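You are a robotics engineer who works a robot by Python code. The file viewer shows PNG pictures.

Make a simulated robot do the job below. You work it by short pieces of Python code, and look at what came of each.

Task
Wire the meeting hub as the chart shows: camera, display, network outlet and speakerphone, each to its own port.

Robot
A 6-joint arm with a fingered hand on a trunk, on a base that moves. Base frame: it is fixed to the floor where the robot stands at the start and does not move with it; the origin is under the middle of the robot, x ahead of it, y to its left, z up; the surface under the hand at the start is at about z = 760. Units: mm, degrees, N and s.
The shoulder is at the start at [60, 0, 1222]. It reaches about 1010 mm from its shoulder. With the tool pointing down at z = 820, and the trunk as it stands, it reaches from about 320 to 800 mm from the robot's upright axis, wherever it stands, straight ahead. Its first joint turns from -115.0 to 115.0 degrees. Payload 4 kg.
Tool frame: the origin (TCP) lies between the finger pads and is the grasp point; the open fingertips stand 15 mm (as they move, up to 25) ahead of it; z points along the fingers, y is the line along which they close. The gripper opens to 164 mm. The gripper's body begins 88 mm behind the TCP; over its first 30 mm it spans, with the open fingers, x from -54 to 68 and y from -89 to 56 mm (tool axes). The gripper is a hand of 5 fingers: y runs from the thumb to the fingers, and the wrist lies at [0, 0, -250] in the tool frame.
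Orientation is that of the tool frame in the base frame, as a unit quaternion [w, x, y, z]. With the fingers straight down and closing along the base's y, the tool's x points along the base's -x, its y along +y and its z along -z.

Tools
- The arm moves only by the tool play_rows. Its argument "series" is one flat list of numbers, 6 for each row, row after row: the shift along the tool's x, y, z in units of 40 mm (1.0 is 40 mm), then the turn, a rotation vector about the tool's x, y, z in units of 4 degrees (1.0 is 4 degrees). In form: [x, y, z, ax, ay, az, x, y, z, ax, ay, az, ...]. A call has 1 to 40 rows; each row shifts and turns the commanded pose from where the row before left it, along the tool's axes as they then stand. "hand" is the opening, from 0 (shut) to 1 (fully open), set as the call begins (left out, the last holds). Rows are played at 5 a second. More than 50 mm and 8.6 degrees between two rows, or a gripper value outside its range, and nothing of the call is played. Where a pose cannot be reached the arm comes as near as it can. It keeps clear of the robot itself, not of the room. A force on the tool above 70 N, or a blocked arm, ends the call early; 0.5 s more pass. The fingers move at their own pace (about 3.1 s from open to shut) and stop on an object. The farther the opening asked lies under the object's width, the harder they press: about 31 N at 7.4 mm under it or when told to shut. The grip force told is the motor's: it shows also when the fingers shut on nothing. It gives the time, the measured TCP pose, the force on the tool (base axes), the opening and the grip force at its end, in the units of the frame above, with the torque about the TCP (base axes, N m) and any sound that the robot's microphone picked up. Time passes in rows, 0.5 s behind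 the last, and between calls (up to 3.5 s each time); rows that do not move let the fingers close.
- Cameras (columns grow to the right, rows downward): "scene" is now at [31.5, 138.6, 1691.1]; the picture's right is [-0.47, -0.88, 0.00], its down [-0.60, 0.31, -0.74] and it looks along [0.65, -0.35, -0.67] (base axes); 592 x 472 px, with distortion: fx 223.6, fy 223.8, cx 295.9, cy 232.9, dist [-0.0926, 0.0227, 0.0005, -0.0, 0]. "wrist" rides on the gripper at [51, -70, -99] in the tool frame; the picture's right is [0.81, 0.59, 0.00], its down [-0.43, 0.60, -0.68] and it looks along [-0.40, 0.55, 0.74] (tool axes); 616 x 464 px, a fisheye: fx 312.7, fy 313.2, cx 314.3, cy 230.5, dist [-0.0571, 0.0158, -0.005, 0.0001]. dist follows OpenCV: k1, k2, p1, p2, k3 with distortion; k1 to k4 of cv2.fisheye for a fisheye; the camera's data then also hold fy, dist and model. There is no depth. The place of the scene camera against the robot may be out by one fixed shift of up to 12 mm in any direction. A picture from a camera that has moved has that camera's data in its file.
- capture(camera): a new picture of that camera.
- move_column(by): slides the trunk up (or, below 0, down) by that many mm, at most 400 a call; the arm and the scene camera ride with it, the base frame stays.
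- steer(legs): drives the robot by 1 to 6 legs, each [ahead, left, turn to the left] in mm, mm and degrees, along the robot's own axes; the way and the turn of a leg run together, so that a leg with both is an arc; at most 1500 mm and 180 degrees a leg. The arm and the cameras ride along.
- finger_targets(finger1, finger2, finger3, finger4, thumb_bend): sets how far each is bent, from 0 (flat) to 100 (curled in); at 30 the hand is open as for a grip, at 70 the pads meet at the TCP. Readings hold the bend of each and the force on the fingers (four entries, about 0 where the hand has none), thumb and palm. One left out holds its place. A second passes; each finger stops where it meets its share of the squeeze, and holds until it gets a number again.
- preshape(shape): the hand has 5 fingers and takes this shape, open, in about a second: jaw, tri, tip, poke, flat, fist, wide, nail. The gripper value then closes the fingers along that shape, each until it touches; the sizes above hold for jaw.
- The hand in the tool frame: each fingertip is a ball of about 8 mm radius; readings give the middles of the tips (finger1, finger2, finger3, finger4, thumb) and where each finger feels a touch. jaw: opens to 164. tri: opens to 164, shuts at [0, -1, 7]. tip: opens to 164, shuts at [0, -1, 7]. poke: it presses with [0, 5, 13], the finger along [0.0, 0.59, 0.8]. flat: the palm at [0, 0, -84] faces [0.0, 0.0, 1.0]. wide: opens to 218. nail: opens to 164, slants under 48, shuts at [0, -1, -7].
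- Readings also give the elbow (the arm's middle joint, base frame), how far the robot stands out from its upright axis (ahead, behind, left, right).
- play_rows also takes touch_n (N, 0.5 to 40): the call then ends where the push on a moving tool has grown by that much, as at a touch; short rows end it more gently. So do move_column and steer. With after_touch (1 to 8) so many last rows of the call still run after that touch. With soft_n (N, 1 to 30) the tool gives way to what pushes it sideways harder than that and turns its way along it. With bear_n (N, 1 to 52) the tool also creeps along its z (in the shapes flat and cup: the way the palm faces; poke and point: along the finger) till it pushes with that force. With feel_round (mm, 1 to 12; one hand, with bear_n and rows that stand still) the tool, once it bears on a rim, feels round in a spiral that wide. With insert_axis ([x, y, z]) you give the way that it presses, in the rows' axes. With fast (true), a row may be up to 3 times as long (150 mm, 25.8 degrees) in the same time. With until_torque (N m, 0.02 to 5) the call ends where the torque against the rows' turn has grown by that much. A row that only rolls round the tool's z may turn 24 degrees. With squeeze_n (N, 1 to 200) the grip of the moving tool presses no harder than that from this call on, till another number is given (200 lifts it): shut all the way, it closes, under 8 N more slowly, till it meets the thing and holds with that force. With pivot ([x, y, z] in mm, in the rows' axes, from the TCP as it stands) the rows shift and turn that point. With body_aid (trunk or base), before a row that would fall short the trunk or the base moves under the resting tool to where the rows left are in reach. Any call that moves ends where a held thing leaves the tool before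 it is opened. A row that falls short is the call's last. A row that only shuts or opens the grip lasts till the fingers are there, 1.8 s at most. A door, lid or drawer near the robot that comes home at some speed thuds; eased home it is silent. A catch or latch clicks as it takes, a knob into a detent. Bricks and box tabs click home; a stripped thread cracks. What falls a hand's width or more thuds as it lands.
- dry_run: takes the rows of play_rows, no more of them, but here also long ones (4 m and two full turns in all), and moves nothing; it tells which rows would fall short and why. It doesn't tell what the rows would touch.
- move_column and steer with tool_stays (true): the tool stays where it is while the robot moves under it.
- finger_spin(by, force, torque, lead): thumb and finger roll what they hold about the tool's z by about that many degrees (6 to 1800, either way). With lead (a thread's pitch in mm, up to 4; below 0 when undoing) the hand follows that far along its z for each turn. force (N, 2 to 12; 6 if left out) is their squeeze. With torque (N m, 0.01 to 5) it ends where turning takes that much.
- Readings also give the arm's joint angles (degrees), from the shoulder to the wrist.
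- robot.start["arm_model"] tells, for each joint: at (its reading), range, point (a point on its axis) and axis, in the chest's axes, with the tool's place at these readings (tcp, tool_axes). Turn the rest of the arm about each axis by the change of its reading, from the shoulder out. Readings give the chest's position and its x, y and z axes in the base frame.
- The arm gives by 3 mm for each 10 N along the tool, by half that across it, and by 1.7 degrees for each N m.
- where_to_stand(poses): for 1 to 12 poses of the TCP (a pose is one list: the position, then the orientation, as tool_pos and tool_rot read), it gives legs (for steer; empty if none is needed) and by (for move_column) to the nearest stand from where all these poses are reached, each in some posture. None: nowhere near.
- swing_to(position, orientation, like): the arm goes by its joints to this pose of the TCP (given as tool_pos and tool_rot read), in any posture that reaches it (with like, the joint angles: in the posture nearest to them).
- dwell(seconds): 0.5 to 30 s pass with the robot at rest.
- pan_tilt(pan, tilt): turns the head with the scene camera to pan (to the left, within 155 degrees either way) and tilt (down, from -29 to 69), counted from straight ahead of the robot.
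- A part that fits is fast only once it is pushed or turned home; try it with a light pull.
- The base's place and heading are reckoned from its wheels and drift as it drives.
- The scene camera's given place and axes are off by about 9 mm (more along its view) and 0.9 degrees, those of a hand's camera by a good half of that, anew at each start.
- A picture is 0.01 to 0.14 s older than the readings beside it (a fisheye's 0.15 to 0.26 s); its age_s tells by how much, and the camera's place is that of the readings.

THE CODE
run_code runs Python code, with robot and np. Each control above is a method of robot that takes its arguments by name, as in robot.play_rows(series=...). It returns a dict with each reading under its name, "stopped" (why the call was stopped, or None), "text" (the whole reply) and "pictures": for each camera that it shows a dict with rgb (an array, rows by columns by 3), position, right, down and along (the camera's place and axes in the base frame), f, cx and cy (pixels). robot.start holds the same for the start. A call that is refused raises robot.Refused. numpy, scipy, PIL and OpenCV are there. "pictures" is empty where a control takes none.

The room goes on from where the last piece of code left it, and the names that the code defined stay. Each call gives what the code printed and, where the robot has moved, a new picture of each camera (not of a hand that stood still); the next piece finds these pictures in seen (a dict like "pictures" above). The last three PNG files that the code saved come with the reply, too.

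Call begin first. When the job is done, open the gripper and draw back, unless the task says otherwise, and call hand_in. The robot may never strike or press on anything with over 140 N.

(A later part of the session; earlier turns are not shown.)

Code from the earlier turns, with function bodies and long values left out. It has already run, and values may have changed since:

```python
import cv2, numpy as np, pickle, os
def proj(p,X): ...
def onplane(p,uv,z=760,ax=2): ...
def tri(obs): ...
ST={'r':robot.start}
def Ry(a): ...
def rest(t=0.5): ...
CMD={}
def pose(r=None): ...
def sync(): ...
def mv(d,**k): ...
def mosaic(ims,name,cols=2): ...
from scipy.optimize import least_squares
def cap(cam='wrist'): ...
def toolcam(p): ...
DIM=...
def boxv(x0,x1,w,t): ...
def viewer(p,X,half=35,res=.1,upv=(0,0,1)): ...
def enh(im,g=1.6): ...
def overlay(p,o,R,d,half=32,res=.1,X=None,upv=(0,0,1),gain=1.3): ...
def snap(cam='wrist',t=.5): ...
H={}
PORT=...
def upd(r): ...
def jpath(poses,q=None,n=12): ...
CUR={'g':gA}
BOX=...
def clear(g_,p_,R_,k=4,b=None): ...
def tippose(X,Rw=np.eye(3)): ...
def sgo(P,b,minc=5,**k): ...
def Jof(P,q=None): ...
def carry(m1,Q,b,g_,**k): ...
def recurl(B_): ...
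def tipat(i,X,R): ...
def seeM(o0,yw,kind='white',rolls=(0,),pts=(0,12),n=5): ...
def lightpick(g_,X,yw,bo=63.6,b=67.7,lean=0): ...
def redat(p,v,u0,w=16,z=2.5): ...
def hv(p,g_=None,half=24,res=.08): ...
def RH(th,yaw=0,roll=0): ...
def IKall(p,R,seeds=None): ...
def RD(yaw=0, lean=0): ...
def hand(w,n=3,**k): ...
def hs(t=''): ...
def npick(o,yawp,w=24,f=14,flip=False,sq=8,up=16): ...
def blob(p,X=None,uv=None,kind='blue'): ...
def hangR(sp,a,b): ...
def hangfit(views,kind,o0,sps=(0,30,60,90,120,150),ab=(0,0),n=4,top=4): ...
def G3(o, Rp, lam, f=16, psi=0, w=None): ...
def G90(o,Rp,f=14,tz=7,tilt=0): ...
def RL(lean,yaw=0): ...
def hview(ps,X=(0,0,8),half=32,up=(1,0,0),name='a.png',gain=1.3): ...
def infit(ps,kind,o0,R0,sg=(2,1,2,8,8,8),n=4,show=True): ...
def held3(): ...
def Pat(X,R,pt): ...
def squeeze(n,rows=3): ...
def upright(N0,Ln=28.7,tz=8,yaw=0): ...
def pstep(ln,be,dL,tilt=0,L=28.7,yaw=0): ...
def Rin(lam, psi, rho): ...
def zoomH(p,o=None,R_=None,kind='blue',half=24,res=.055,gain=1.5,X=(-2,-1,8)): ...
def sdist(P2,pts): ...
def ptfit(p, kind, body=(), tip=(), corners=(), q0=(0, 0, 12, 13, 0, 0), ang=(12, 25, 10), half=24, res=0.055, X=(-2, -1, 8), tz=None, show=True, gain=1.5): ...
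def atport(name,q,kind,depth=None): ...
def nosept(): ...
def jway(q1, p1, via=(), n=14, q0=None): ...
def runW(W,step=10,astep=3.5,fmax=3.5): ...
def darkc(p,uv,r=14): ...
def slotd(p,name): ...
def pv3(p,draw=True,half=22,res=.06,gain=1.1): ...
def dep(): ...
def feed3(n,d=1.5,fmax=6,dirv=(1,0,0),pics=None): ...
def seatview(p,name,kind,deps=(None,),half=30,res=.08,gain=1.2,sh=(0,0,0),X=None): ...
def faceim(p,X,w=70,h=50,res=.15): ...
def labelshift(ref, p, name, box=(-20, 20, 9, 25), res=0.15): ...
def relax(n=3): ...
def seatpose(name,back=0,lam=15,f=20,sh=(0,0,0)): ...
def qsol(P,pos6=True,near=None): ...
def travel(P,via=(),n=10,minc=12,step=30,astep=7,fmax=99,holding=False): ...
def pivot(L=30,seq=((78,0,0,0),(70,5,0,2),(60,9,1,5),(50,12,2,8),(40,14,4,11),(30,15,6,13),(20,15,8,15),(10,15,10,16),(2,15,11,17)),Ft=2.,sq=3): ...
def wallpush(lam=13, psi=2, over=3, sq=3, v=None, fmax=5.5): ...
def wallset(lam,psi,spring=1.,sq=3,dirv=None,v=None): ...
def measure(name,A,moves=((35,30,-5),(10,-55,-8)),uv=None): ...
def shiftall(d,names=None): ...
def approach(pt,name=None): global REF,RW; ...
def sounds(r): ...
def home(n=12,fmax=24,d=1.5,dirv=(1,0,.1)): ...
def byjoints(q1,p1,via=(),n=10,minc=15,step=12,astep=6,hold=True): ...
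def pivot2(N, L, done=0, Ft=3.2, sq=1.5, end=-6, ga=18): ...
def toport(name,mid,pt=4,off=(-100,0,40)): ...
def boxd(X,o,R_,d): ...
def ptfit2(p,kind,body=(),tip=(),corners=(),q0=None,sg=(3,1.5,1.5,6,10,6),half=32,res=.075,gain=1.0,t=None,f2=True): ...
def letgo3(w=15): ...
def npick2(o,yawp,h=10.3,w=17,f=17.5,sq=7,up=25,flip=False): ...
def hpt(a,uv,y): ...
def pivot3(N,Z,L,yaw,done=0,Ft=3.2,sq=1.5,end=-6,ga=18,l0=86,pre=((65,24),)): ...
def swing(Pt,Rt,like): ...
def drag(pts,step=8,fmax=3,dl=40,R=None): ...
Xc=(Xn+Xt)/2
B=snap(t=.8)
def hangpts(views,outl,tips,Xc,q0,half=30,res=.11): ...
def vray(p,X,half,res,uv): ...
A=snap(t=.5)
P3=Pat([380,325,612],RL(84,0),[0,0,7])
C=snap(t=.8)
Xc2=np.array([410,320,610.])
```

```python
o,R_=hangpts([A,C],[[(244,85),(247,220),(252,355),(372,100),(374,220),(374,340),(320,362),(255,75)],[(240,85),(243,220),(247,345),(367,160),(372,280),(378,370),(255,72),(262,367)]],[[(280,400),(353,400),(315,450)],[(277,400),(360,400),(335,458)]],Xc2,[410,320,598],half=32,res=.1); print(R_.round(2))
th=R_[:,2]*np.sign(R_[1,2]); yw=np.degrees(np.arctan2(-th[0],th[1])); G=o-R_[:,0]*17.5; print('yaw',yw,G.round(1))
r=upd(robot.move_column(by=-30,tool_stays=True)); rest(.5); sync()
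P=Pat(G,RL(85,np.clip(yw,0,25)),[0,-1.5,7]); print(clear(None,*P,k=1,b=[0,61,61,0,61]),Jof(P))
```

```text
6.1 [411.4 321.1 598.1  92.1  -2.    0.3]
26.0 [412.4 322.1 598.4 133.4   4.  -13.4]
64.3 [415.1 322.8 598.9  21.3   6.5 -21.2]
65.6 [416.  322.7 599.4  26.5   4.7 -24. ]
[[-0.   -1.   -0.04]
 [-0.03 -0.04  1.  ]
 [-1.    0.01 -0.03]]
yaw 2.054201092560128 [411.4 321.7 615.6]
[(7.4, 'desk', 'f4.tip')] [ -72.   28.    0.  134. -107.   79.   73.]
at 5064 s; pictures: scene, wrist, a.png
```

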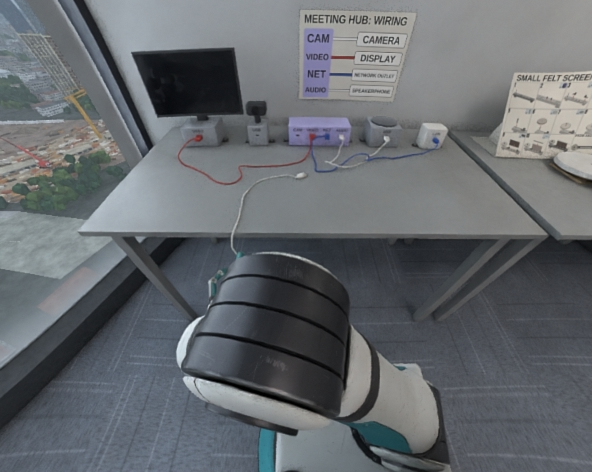

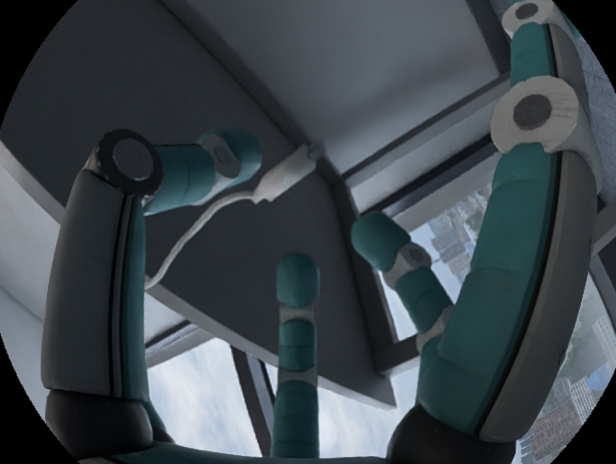

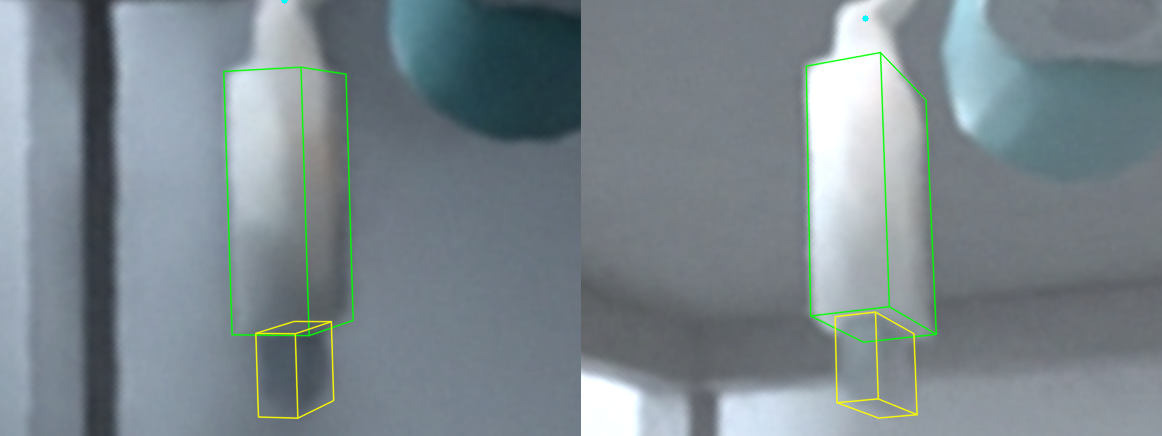

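```python
upd(robot.play_rows(series=[0.]*6,hand=30/164,squeeze_n=7)); hand(30,5); sgo(P,[0,62,62,0,62],step=4,minc=2); rest(.6); e=pose()[0]-P[0]; print(e.round(1)); mv(-e*.7,step=1,show=False); a=snap(t=.5)
hand(0,10,squeeze_n=7); rest(.6); hs('shut'); b=cap(); print(ST['r'].get('touch')); bb=[27,70,70,27,70]
mv([-38,0,0],step=5,show=False); c=snap(t=.5); hs(); mosaic([zoomH(p,half=32,res=.075,gain=1.3)[0] for p in (a,c)],'a.png',2)
```

```text
clr (7.4, 'desk', 'f4.tip')
[0.5 1.6 0.6]
shut w 7.1 gF 6.6 ff [0.0, 4.9, 3.8, 0.0, 6.7, 0.0] F [ 0.1 -0.2 -0.2] p [405.  324.6 616.8] tips [[6.7, 8.6, 7.1], [-6.7, 9.9, 6.8], [-0.4, -11.2, 6.5]] None
[None, [5.0, 4.1, 7.4], [-5.7, 5.4, 7.5], None, [0.7, -5.3, 5.8]]
 w 7.5 gF 7.3 ff [0.0, 5.0, 4.1, 0.1, 7.0, 0.1] F [-0.1 -0.3 -0.2] p [367.3 323.6 615.9] tips [[7.0, 8.7, 7.4], [-6.7, 9.9, 6.8], [-0.4, -11.2, 6.5]] None
at 5076 s; pictures: scene, wrist, a.png
```

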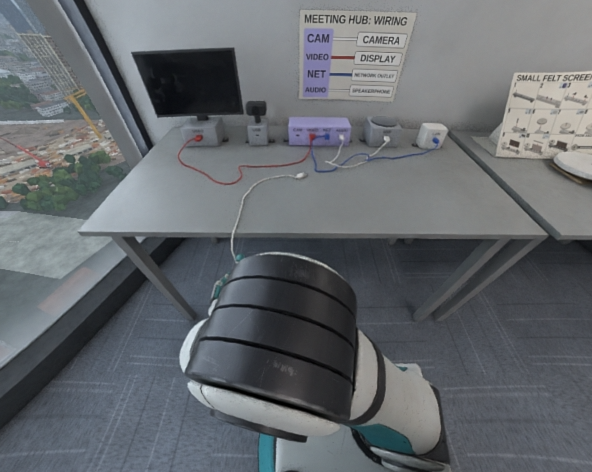

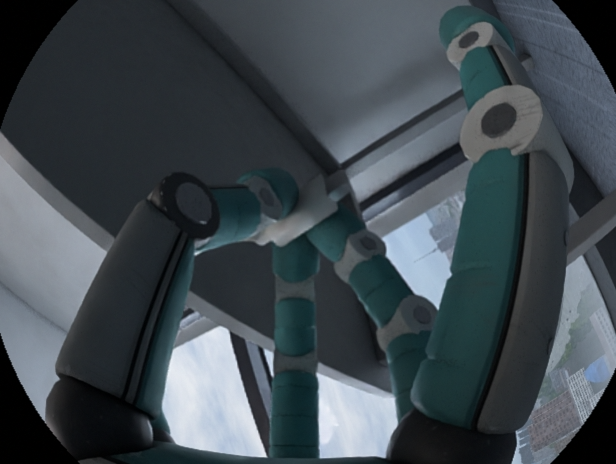

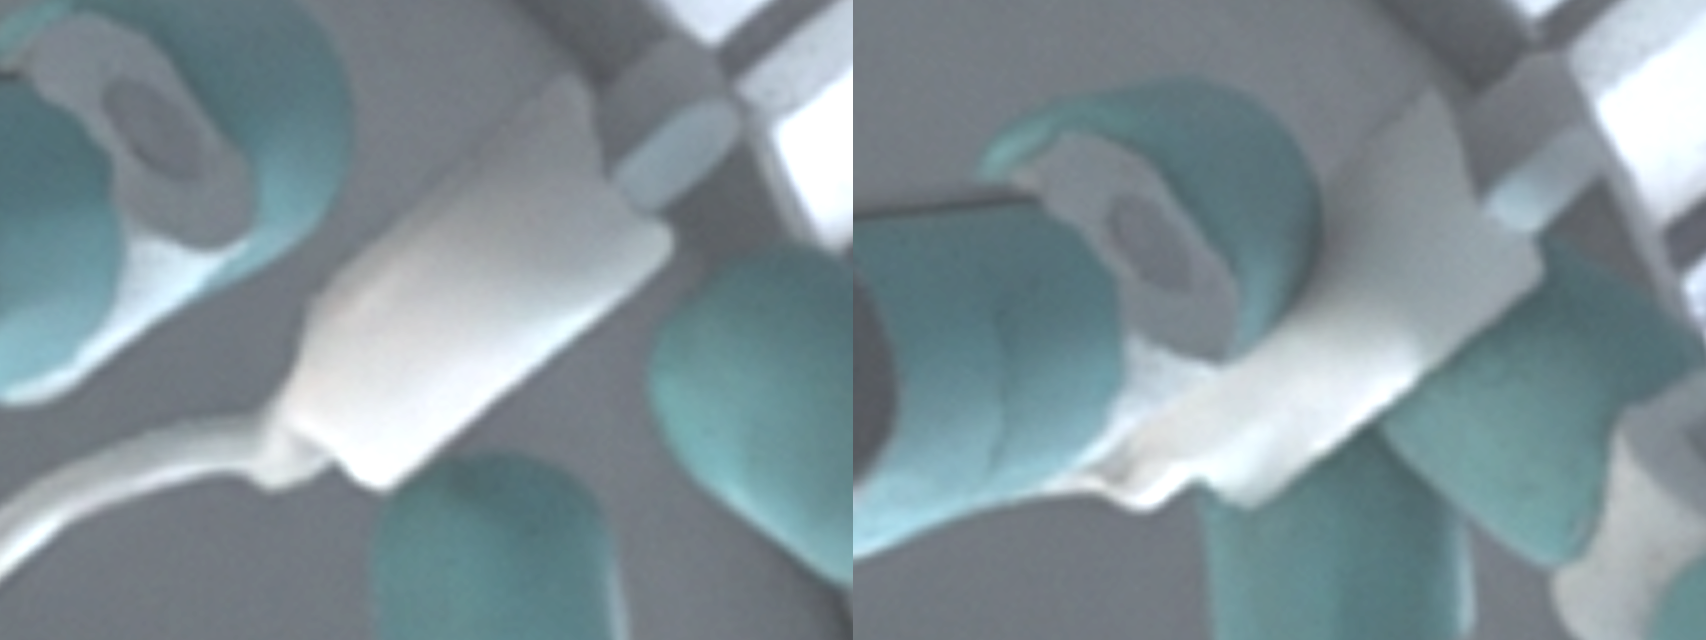

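```python
H['kind']='white'; sgo((np.array([365,325,635.]),RL(75,3)),bb,step=8,minc=3)
r=upd(robot.move_column(by=148)); rest(.5); sync(); hs(); print(ST['r']['chest position'])
for P in [(np.array([385,335,850.]),RL(60,0)),(np.array([470,340,885.]),RL(20,0)),(np.array([540,340,850.]),RL(5,0)),(np.array([470,340,815.]),RL(10,0))]: sgo(P,bb,step=14,astep=6)
a=snap(t=.5); hs(); assert held3()
a=pivot2([439,340],26.5,done=5,end=-8)
```

```text
clr (19.9, 'desk', 'f4.tip')
 w 6.1 gF 7.5 ff [0.0, 5.2, 4.3, 0.1, 6.9, 0.0] F [-0.3  0.1  0.4] p [364.5 323.8 783.6] tips [[7.0, 8.7, 7.4], [-8.0, 9.1, 6.2], [0.3, -11.2, 7.3]] None
[-20.8, -28.1, 862.8]
clr (44.7, 'desk', 'f2.tip')
clr (62.6, 'desk', 'f1.tip')
clr (67.6, 'desk', 'f1.tip')
clr (38.0, 'desk', 'f2.tip')
 w 6.1 gF 6.6 ff [0.0, 5.4, 4.5, 0.0, 6.9, 0.1] F [ 0.2 -0.   0. ] p [471.3 340.8 813.5] tips [[7.0, 8.7, 7.4], [-6.8, 9.7, 5.8], [0.3, -11.2, 7.3]] None
clr (25.2, 'desk', 'f1.tip')
clr (8.0, 'desk', 'f1.tip')
clr (7.4, 'desk', 'f1.tip')
t 5096.6 pos [432.1 339.3 787.1] dcmd [0. 0. 0.] [0. 0. 0.] F [ 0.3 -0.8  0. ] w 6.2 J [ -70   27    0  129 -107   78   67] STOP: stopped in row 12: the force on the tool changed by as much as was asked; the commanded pose now lies on the row's line, as far along as the tool got []
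down w 6.2 gF 1.8 ff [0.0, 2.2, 1.6, 0.0, 2.5, 0.0] F [-0.   0.   0.1] p [432.1 339.3 787.1] tips [[6.1, 8.8, 7.7], [-7.9, 10.6, 6.7], [0.3, -11.9, 7.0]] None
N0 [439.5 338.3 759.9]
86 6 dL 1.3 F [0.2 0.3 2.7] [0.1, 1.8, 1.5, 0.0, 2.7] 6.1 2.4
86 13 dL 1.6 F [ 0.4 -0.3  2.8] [0.1, 2.1, 1.8, 0.1, 2.5] 6.0 2.3
86 20 dL 1.9 F [ 0.6 -0.4  2.3] [0.1, 2.0, 2.0, 0.0, 2.7] 6.1 2.6
86 27 dL 2.4 F [-0.7  0.6  2.1] [0.0, 1.8, 1.6, 0.0, 1.9] 6.1 2.1
86 34 dL 2.9 F [0.2 0.1 1.3] [0.0, 2.1, 0.1, 0.0, 1.8] 6.1 1.3
80 40 dL 3.7 F [-0.  -0.3  0.6] [0.1, 1.7, 1.6, 0.0, 2.3] 6.1 1.3
70 40 dL 4.4 F [-0.  -0.8  1.4] [0.0, 1.8, 1.8, 0.0, 2.3] 5.6 2.0
60 40 dL 4.9 F [-0.1 -0.6  1. ] [0.0, 2.0, 1.8, 0.0, 2.5] 5.6 2.6
50 40 dL 5.5 F [-0.3 -0.6  2.2] [0.0, 2.1, 1.9, 0.1, 3.4] 5.8 2.3
42 40 dL 5.6 F [-0.  -0.1  1.8] [0.0, 2.2, 1.6, 0.1, 3.0] 6.1 2.7
32 40 dL 5.9 F [-0.1 -0.3  1.1] [0.1, 2.3, 1.6, 0.0, 2.9] 6.1 3.1
 w 5.5 gF 7.0 ff [0.1, 6.5, 5.0, 0.0, 6.8, 0.0] F [ 0.1 -0.1 -0.4] p [428.2 345.  818.2] tips [[6.5, 9.4, 6.6], [-6.8, 8.5, 7.4], [0.1, -11.0, 7.0]] None
[None, [3.8, 4.8, 6.7], [-4.4, 6.3, 7.0], None, [0.4, -5.9, 6.2]]
at 5121 s; pictures: scene, wrist, b.png, a.png
```

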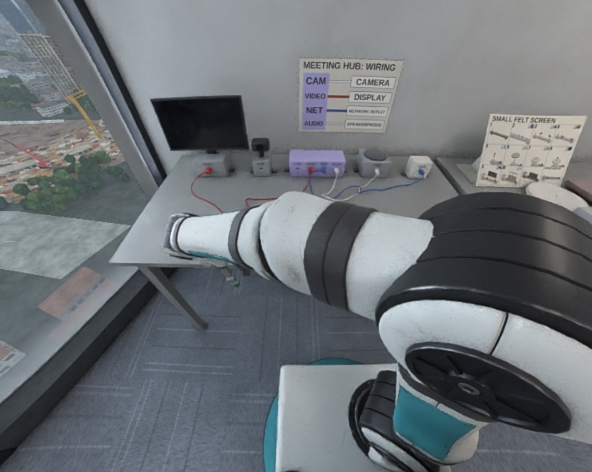

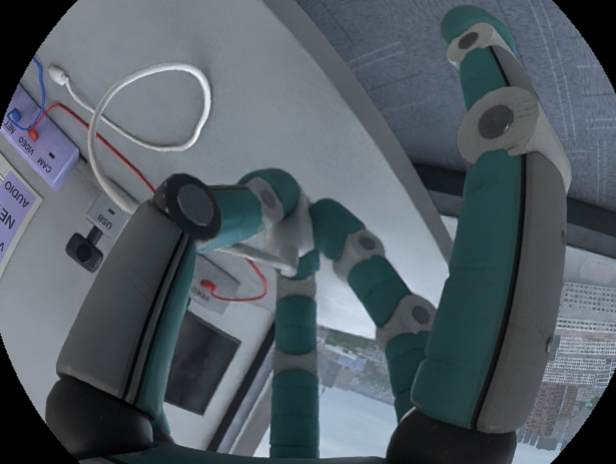

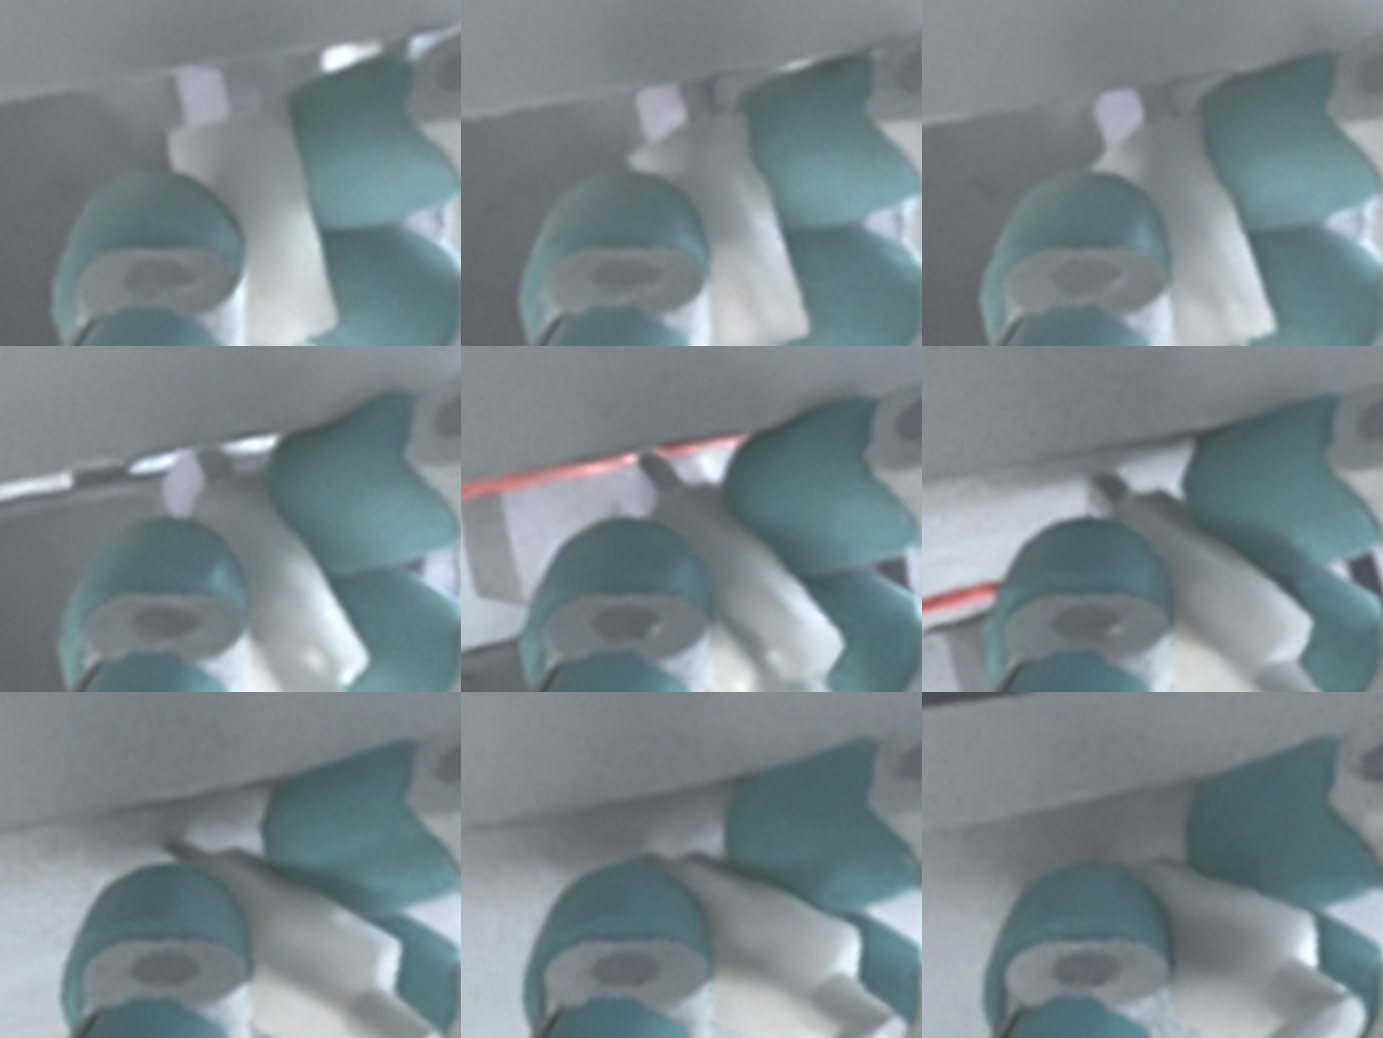

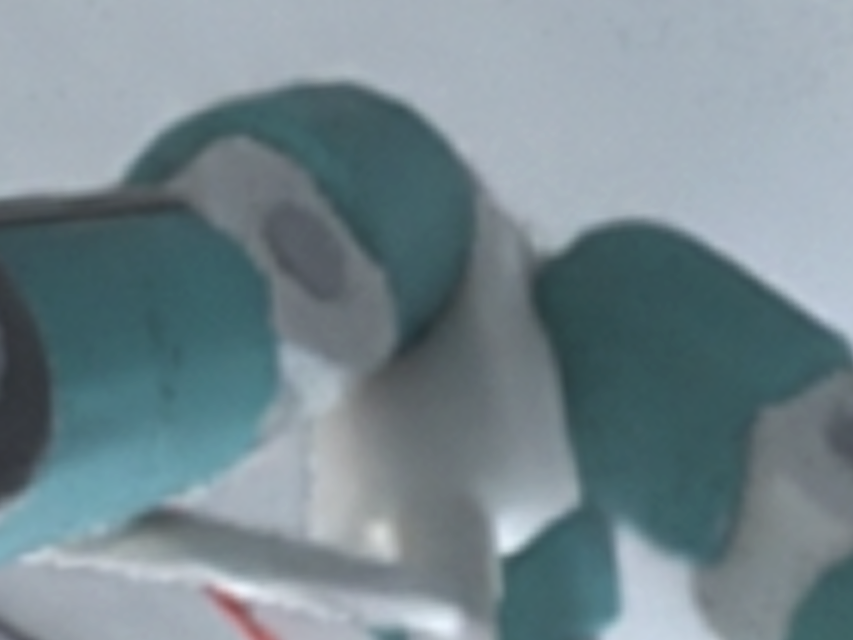

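```python
squeeze(10,3); a=snap(t=.5); hs()
ptfit2(a,'white',body=[(480,183),(530,245),(562,390),(579,490),(540,535),(312,440),(312,520)],corners=[((-1,-1,-1),(582,503))],q0=(0,0,11,0,-3,0),sg=(3,1.5,3,6,12,5),f2=False)
tc=toolcam(a); im,fw,bw=zoomH(a,H['o'],H['R'],'white',half=40,res=.09,gain=1.1,X=(0,0,0)); mosaic([zoomH(a,half=40,res=.09,gain=1.1,X=(0,0,0))[0],im],'b.png',2)
```

```text
w 5.2 gF 10.2 ff [0.0, 8.2, 7.1, 0.1, 9.2, 0.0] F [ 0.1 -0.1 -0.2] p [428.2 345.  818.2] tips [[6.5, 9.4, 6.6], [-6.5, 9.4, 6.9], [0.1, -11.0, 7.0]] None
q [-1.3 -0.2  6.9 -0.5 -2.9  6. ] sd [0.4 0.4 1.  2.4 0.9 2.8] res [ 0.6 -0.3 -0.1  0.3  0.8  0.8  0.3 -0.2  0.9 -0.3  0.  -0.4 -0.1 -1.4 -0.1  0.   1.2] tip [-2.1 -0.9 22.8]
at 5126 s; pictures: scene, wrist, a.png, b.png
```

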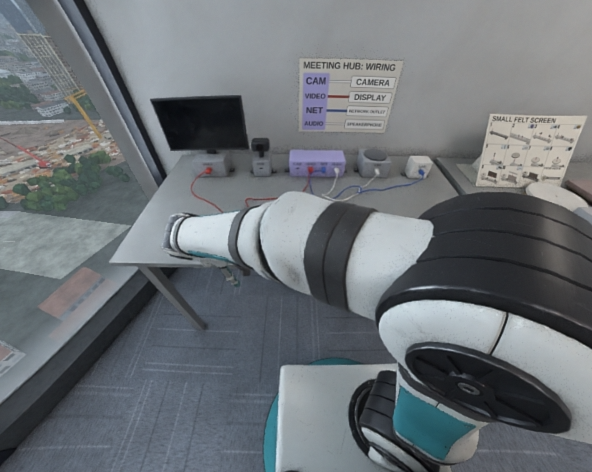

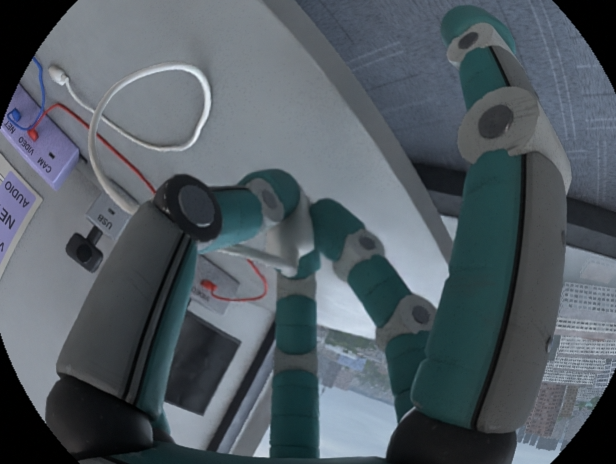

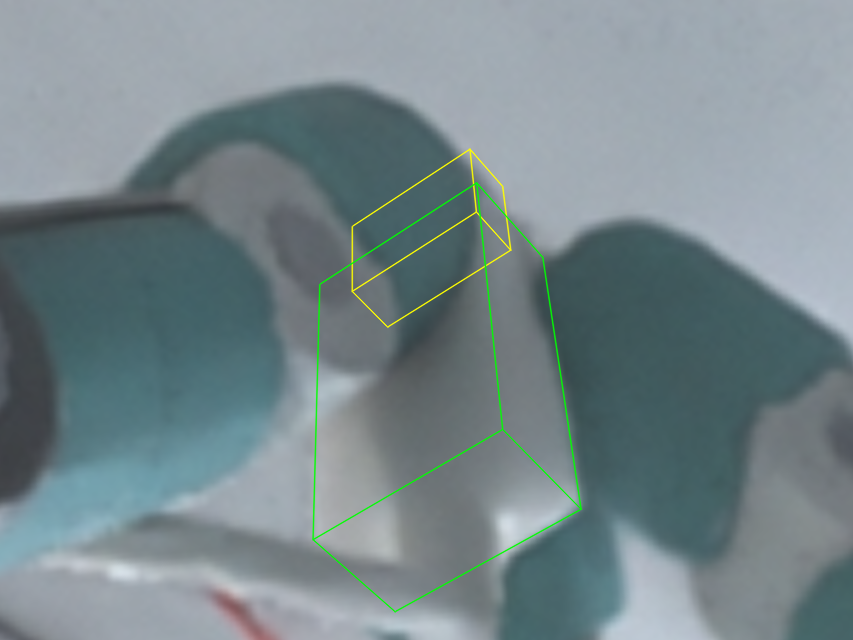

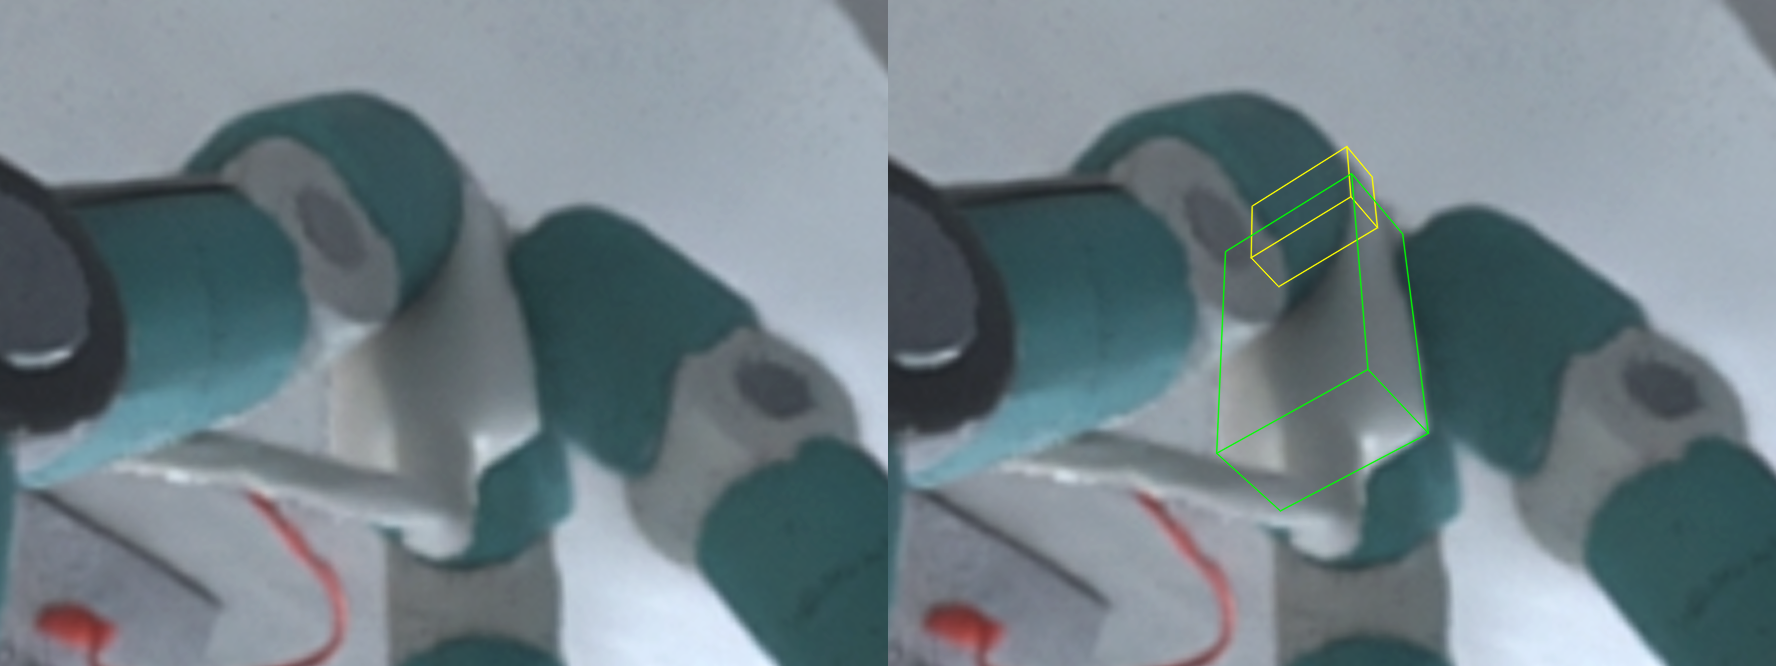

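```python
PORT['camera']=PORT['camera']+[5,3.5,0]; BOX['cambase']=([888.5,270,761.3],[955,336,841]); CUR['port']='camera'
print([(pt,clear(None,*tippose(PORT['camera']+[6,0,0],Ry(pt)),k=2,b=bb)) for pt in (5,8,11,14)])
sgo((np.array([500,330,880.]),RL(15,0)),bb,step=15,astep=6)
A=toport('camera',[580,300,890],pt=8); squeeze(18,3); A=snap(t=.5); print(proj(A,PORT['camera'][None]))
X=measure('camera',A,moves=((35,25,-8),(10,-45,-8))); a=snap(t=.5); hs(); mosaic([zoomH(a,half=32,res=.075,gain=1.0)[0],zoomH(a,H['o'],H['R'],'white',half=32,res=.075,gain=1.0)[0]],'a.png',2)
```

```text
[(5, [(-5.0, 'desk', 'f3.0'), (0.7, 'cambase', 'f5.tip')]), (8, [(0.2, 'cambase', 'f5.tip'), (0.9, 'desk', 'f3.0')]), (11, [(-0.3, 'cambase', 'f5.tip'), (6.9, 'desk', 'f3.0')]), (14, [(-0.9, 'cambase', 'f5.tip'), (13.0, 'desk', 'f3.0')])]
clr (47.6, 'desk', 'f1.tip')
[(33, array([-36.,  39.,   0.,  92.,  57., -48., 134.]))] [(41, array([-31.,  56.,   0.,  67.,  58., -40., 128.]))]
J [-32.  22.   0.  79.   0.  66.  40.]
J [-20.  22.   0.  84.  34.  62. 124.]
J [-36.  39.   0.  92.  58. -48. 134.]
 w 5.1 gF 10.0 ff [0.0, 8.5, 7.3, 0.1, 9.3, 0.0] F [0.4 0.2 0.1] p [763.8 303.3 848.9] tips [[6.5, 9.4, 6.6], [-6.5, 9.4, 6.9], [0.1, -11.0, 7.0]] None
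[[314.48 140.94]]
clr (34.6, 'desk', 'f3.0')
clr (25.5, 'desk', 'f3.0')
camera [904.2 305.9 794. ] [[1.7, -0.7], [-1.6, -0.5], [-0.4, 1.4]] was [889.  303.  804.6]
 w 5.7 gF 17.7 ff [0.1, 14.6, 12.7, 0.0, 17.4, 0.0] F [0.2 0.2 0. ] p [809.9 283.2 832.6] tips [[6.4, 8.4, 7.5], [-5.9, 9.0, 6.2], [-0.4, -10.4, 5.8]] None
at 5167 s; pictures: scene, wrist, b.png, a.png
```

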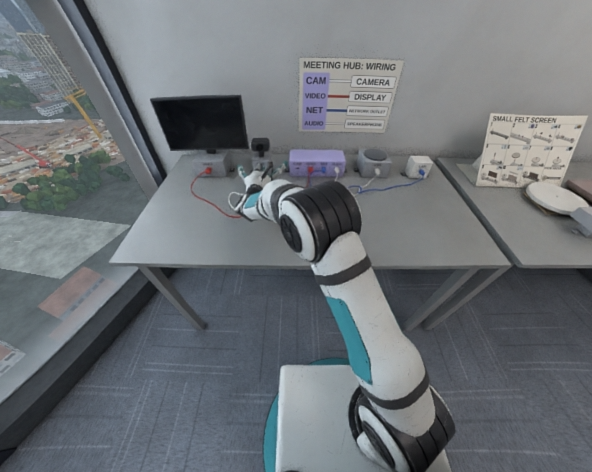

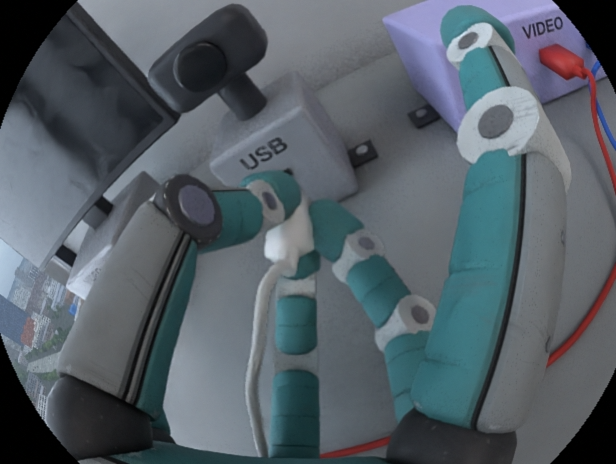

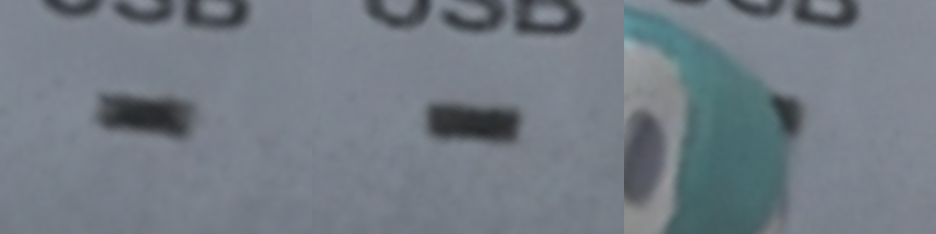

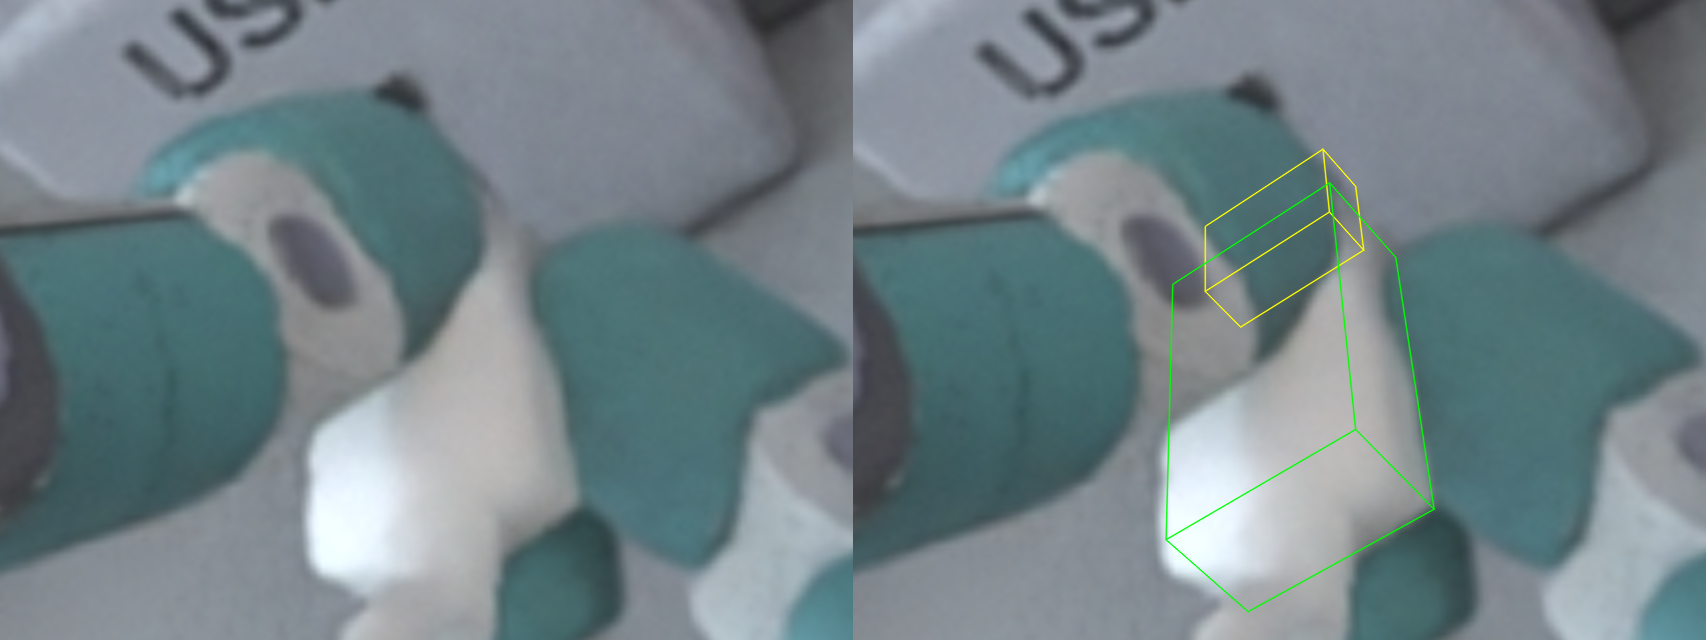

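```python
ptfit2(a,'white',body=[(487,190),(530,240),(562,390),(578,490),(540,535),(309,460),(308,540),(340,587)],tip=[(487,178)],corners=[((-1,-1,-1),(582,505)),((-1,1,1),(310,568))],q0=(0,0,9,0,-3,0),sg=(3,1.5,3,6,12,5),f2=False)
sgo((CMD['p']+[0,22,-12],CMD['R']),bb,step=6,minc=3); B=snap(t=.6); sgo((CMD['p']+[10,32,0],CMD['R']),bb,step=6,minc=3); C=snap(t=.6)
X=PORT['camera']; ob=[(p,darkc(p,proj(p,X[None])[0])) for p in (A,B,C)]; X,e=tri(ob); print(X.round(1),e,[onplane(p,u,889.,ax=0)[0].round(1) for p,u in ob]); mosaic([enh(viewer(p,X,25,.16)[0],1) for p,_ in ob],'b.png',3)
```

```text
q [-0.4 -0.6  5.3 -1.6 -1.8 -0.8] sd [0.4 0.4 0.9 1.8 0.8 1.8] res [ 1.7 -0.5 -0.4  1.  -0.2  1.6  0.4  0.9 -0.1 -0.8  1.  -0.3 -1.2 -1.2  0.  -0.1 -0.4 -1.2 -0.3  0.1 -0.2] tip [-0.9 -1.1 20.6]
clr (14.4, 'desk', 'f3.0')
clr (13.1, 'desk', 'f3.0')
[888.8 305.  803.5] [[-1.0, 0.2], [0.8, -0.5], [0.5, 0.3]] [array([889. , 304.3, 803. ]), array([889. , 305.6, 803.3]), array([889. , 305.1, 803.6])]
at 5171 s; pictures: scene, wrist, a.png, b.png
```

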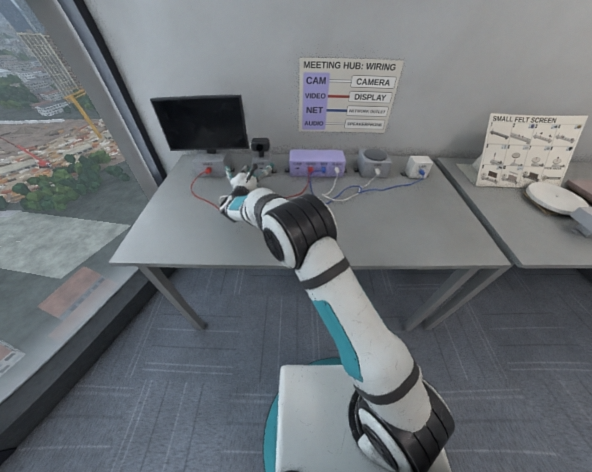

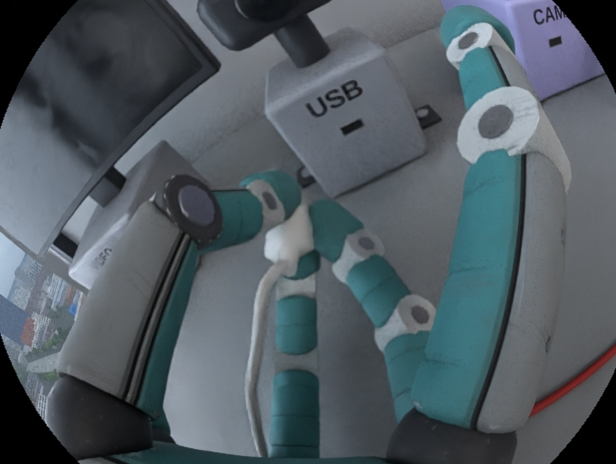

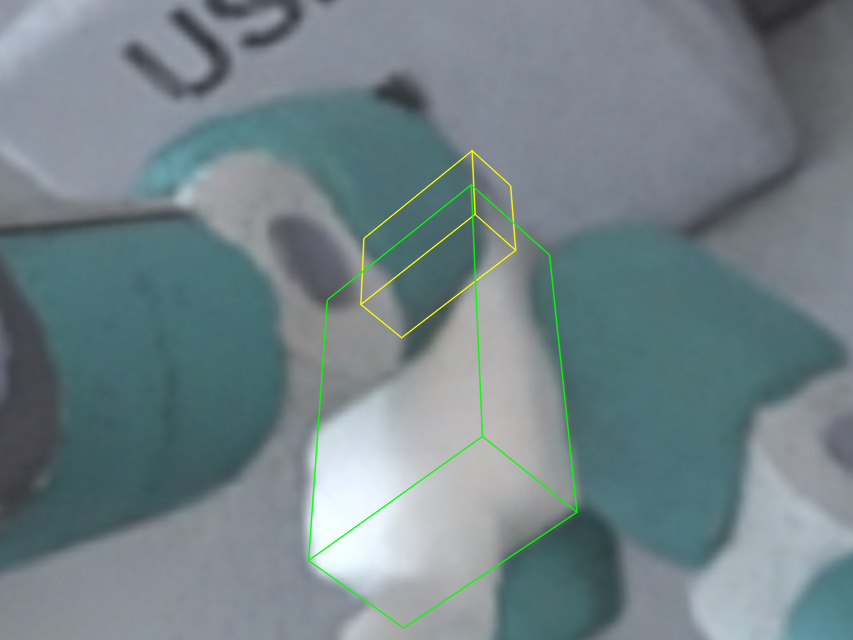

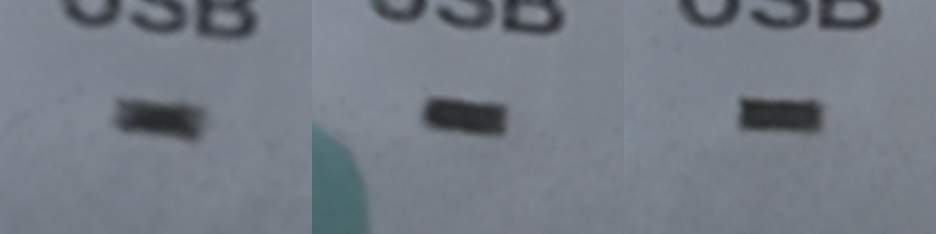

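```python
PORT['camera']=np.array([889,305.1,803.6]); BOX['cambase']=([889,272,761.3],[955,338,841])
print([(pt,clear(None,*tippose(PORT['camera']+[5,0,0],Ry(pt)),k=2,b=bb)) for pt in (6,8,10)])
approach(8)
pics=[]; feed3(8,1.3,5,pics=pics); mosaic([pv3(p,False,res=.1) for p in pics[-6:]],'a.png',3); print(ST['r']['touch'])
```

```text
[(6, [(-5.6, 'desk', 'body'), (0.1, 'cambase', 'f5.tip')]), (8, [(-1.3, 'desk', 'body'), (-0.2, 'cambase', 'f5.tip')]), (10, [(-0.5, 'cambase', 'f5.tip'), (3.0, 'desk', 'body')])]
clr (4.7, 'desk', 'body')
slot shift [ 0.  -2.1  0.6]
clr (-0.9, 'desk', 'body')
 w 5.7 gF 18.0 ff [0.0, 14.9, 13.0, 0.0, 17.7, 0.0] F [-0.2 -0.3 -0.2] p [864.3 303.7 803.9] tips [[6.4, 8.4, 7.5], [-5.9, 9.0, 6.2], [-0.4, -10.4, 5.8]] None
tip [-4.1 -1.4 -1.1] F [-2.  -0.8  0.4] ff [0.1, 15.0, 13.1, 0.0, 18.3] w 5.7
tip [-3.8 -1.9 -0.7] F [-5.5 -0.1  0.4] ff [0.1, 15.7, 14.3, 0.1, 19.0] w 5.7
[None, [3.9, 5.7, 7.0], [-4.2, 5.1, 5.6], None, [-0.3, -5.6, 5.9]]
at 5180 s; pictures: scene, wrist, b.png, a.png
```

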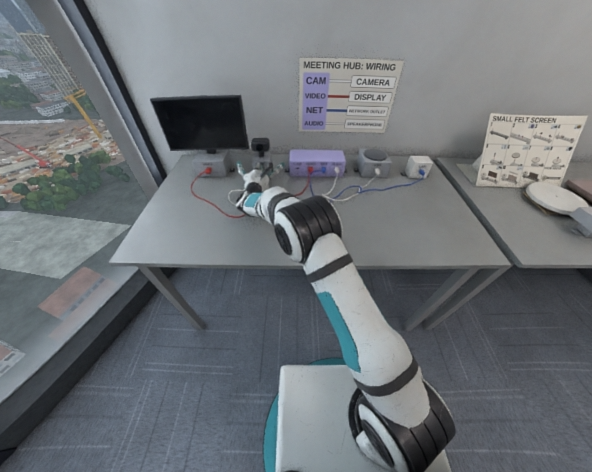

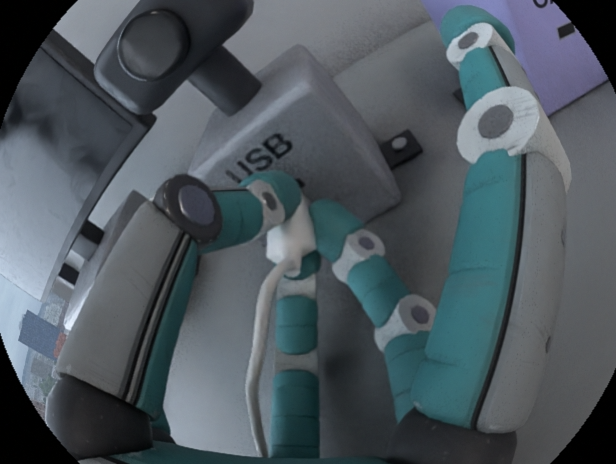

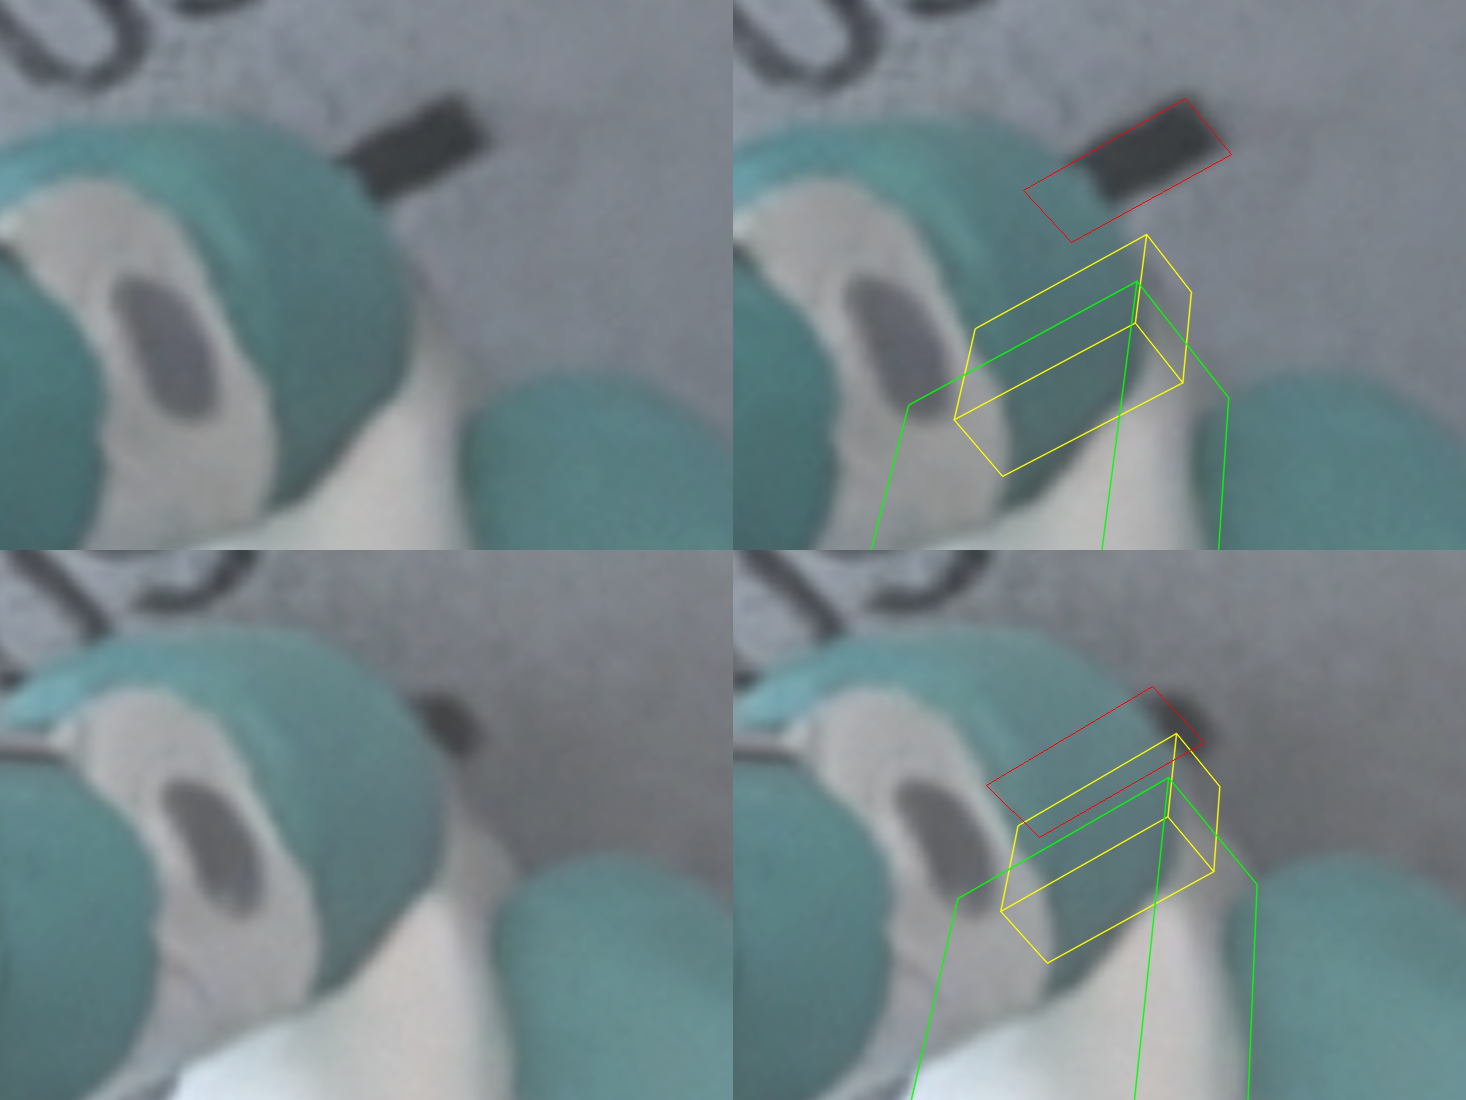

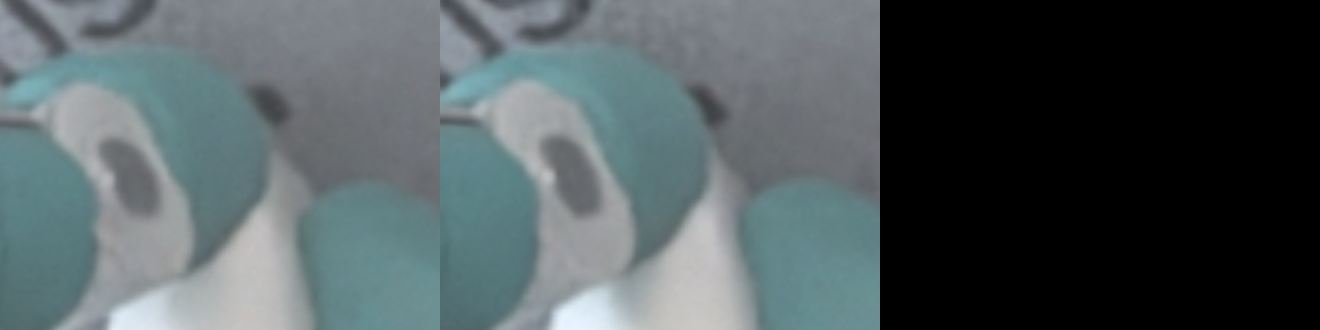

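```python
mv([-4.5,0,0],step=1.5,show=False); mv([0,-2.3,2.7],step=1.5,show=False); PORT['camera']=np.array([885.3,302.,806.]); BOX['cambase']=([885.3,270,761.3],[955,336,841])
pics=[snap(t=.5)]; feed3(7,1.2,4,pics=pics); mosaic([pv3(p,False,res=.07) for p in pics[-6:]],'a.png',3); print(ST['r']['touch'])
```

```text
tip [-0.9 -0.1  0.7] F [-0.   0.2 -0.1] ff [0.1, 15.3, 13.7, 0.0, 18.3] w 5.7
tip [ 0.2 -1.  -0.1] F [ 0.4  0.4 -2.7] ff [0.0, 16.2, 14.6, 0.0, 16.8] w 5.7
tip [ 0.3 -0.4 -0.8] F [-1.4  0.2 -3.1] ff [0.0, 16.6, 14.8, 0.0, 16.7] w 5.7
tip [ 1.2 -0.2 -0.7] F [-2.5 -0.1 -2.9] ff [0.0, 16.7, 14.8, 0.0, 17.0] w 5.7
tip [ 2.4 -0.6  0.1] F [-3.5 -0.6 -2.5] ff [0.0, 16.9, 14.9, 0.0, 17.1] w 5.7
tip [ 2.7 -0.5  0.1] F [-5.1 -0.8 -2.7] ff [0.0, 17.1, 15.0, 0.0, 17.4] w 5.7
[None, [4.2, 5.3, 6.9], [-4.2, 5.6, 5.9], None, [0.3, -5.8, 6.6]]
at 5189 s; pictures: scene, wrist, a.png
```

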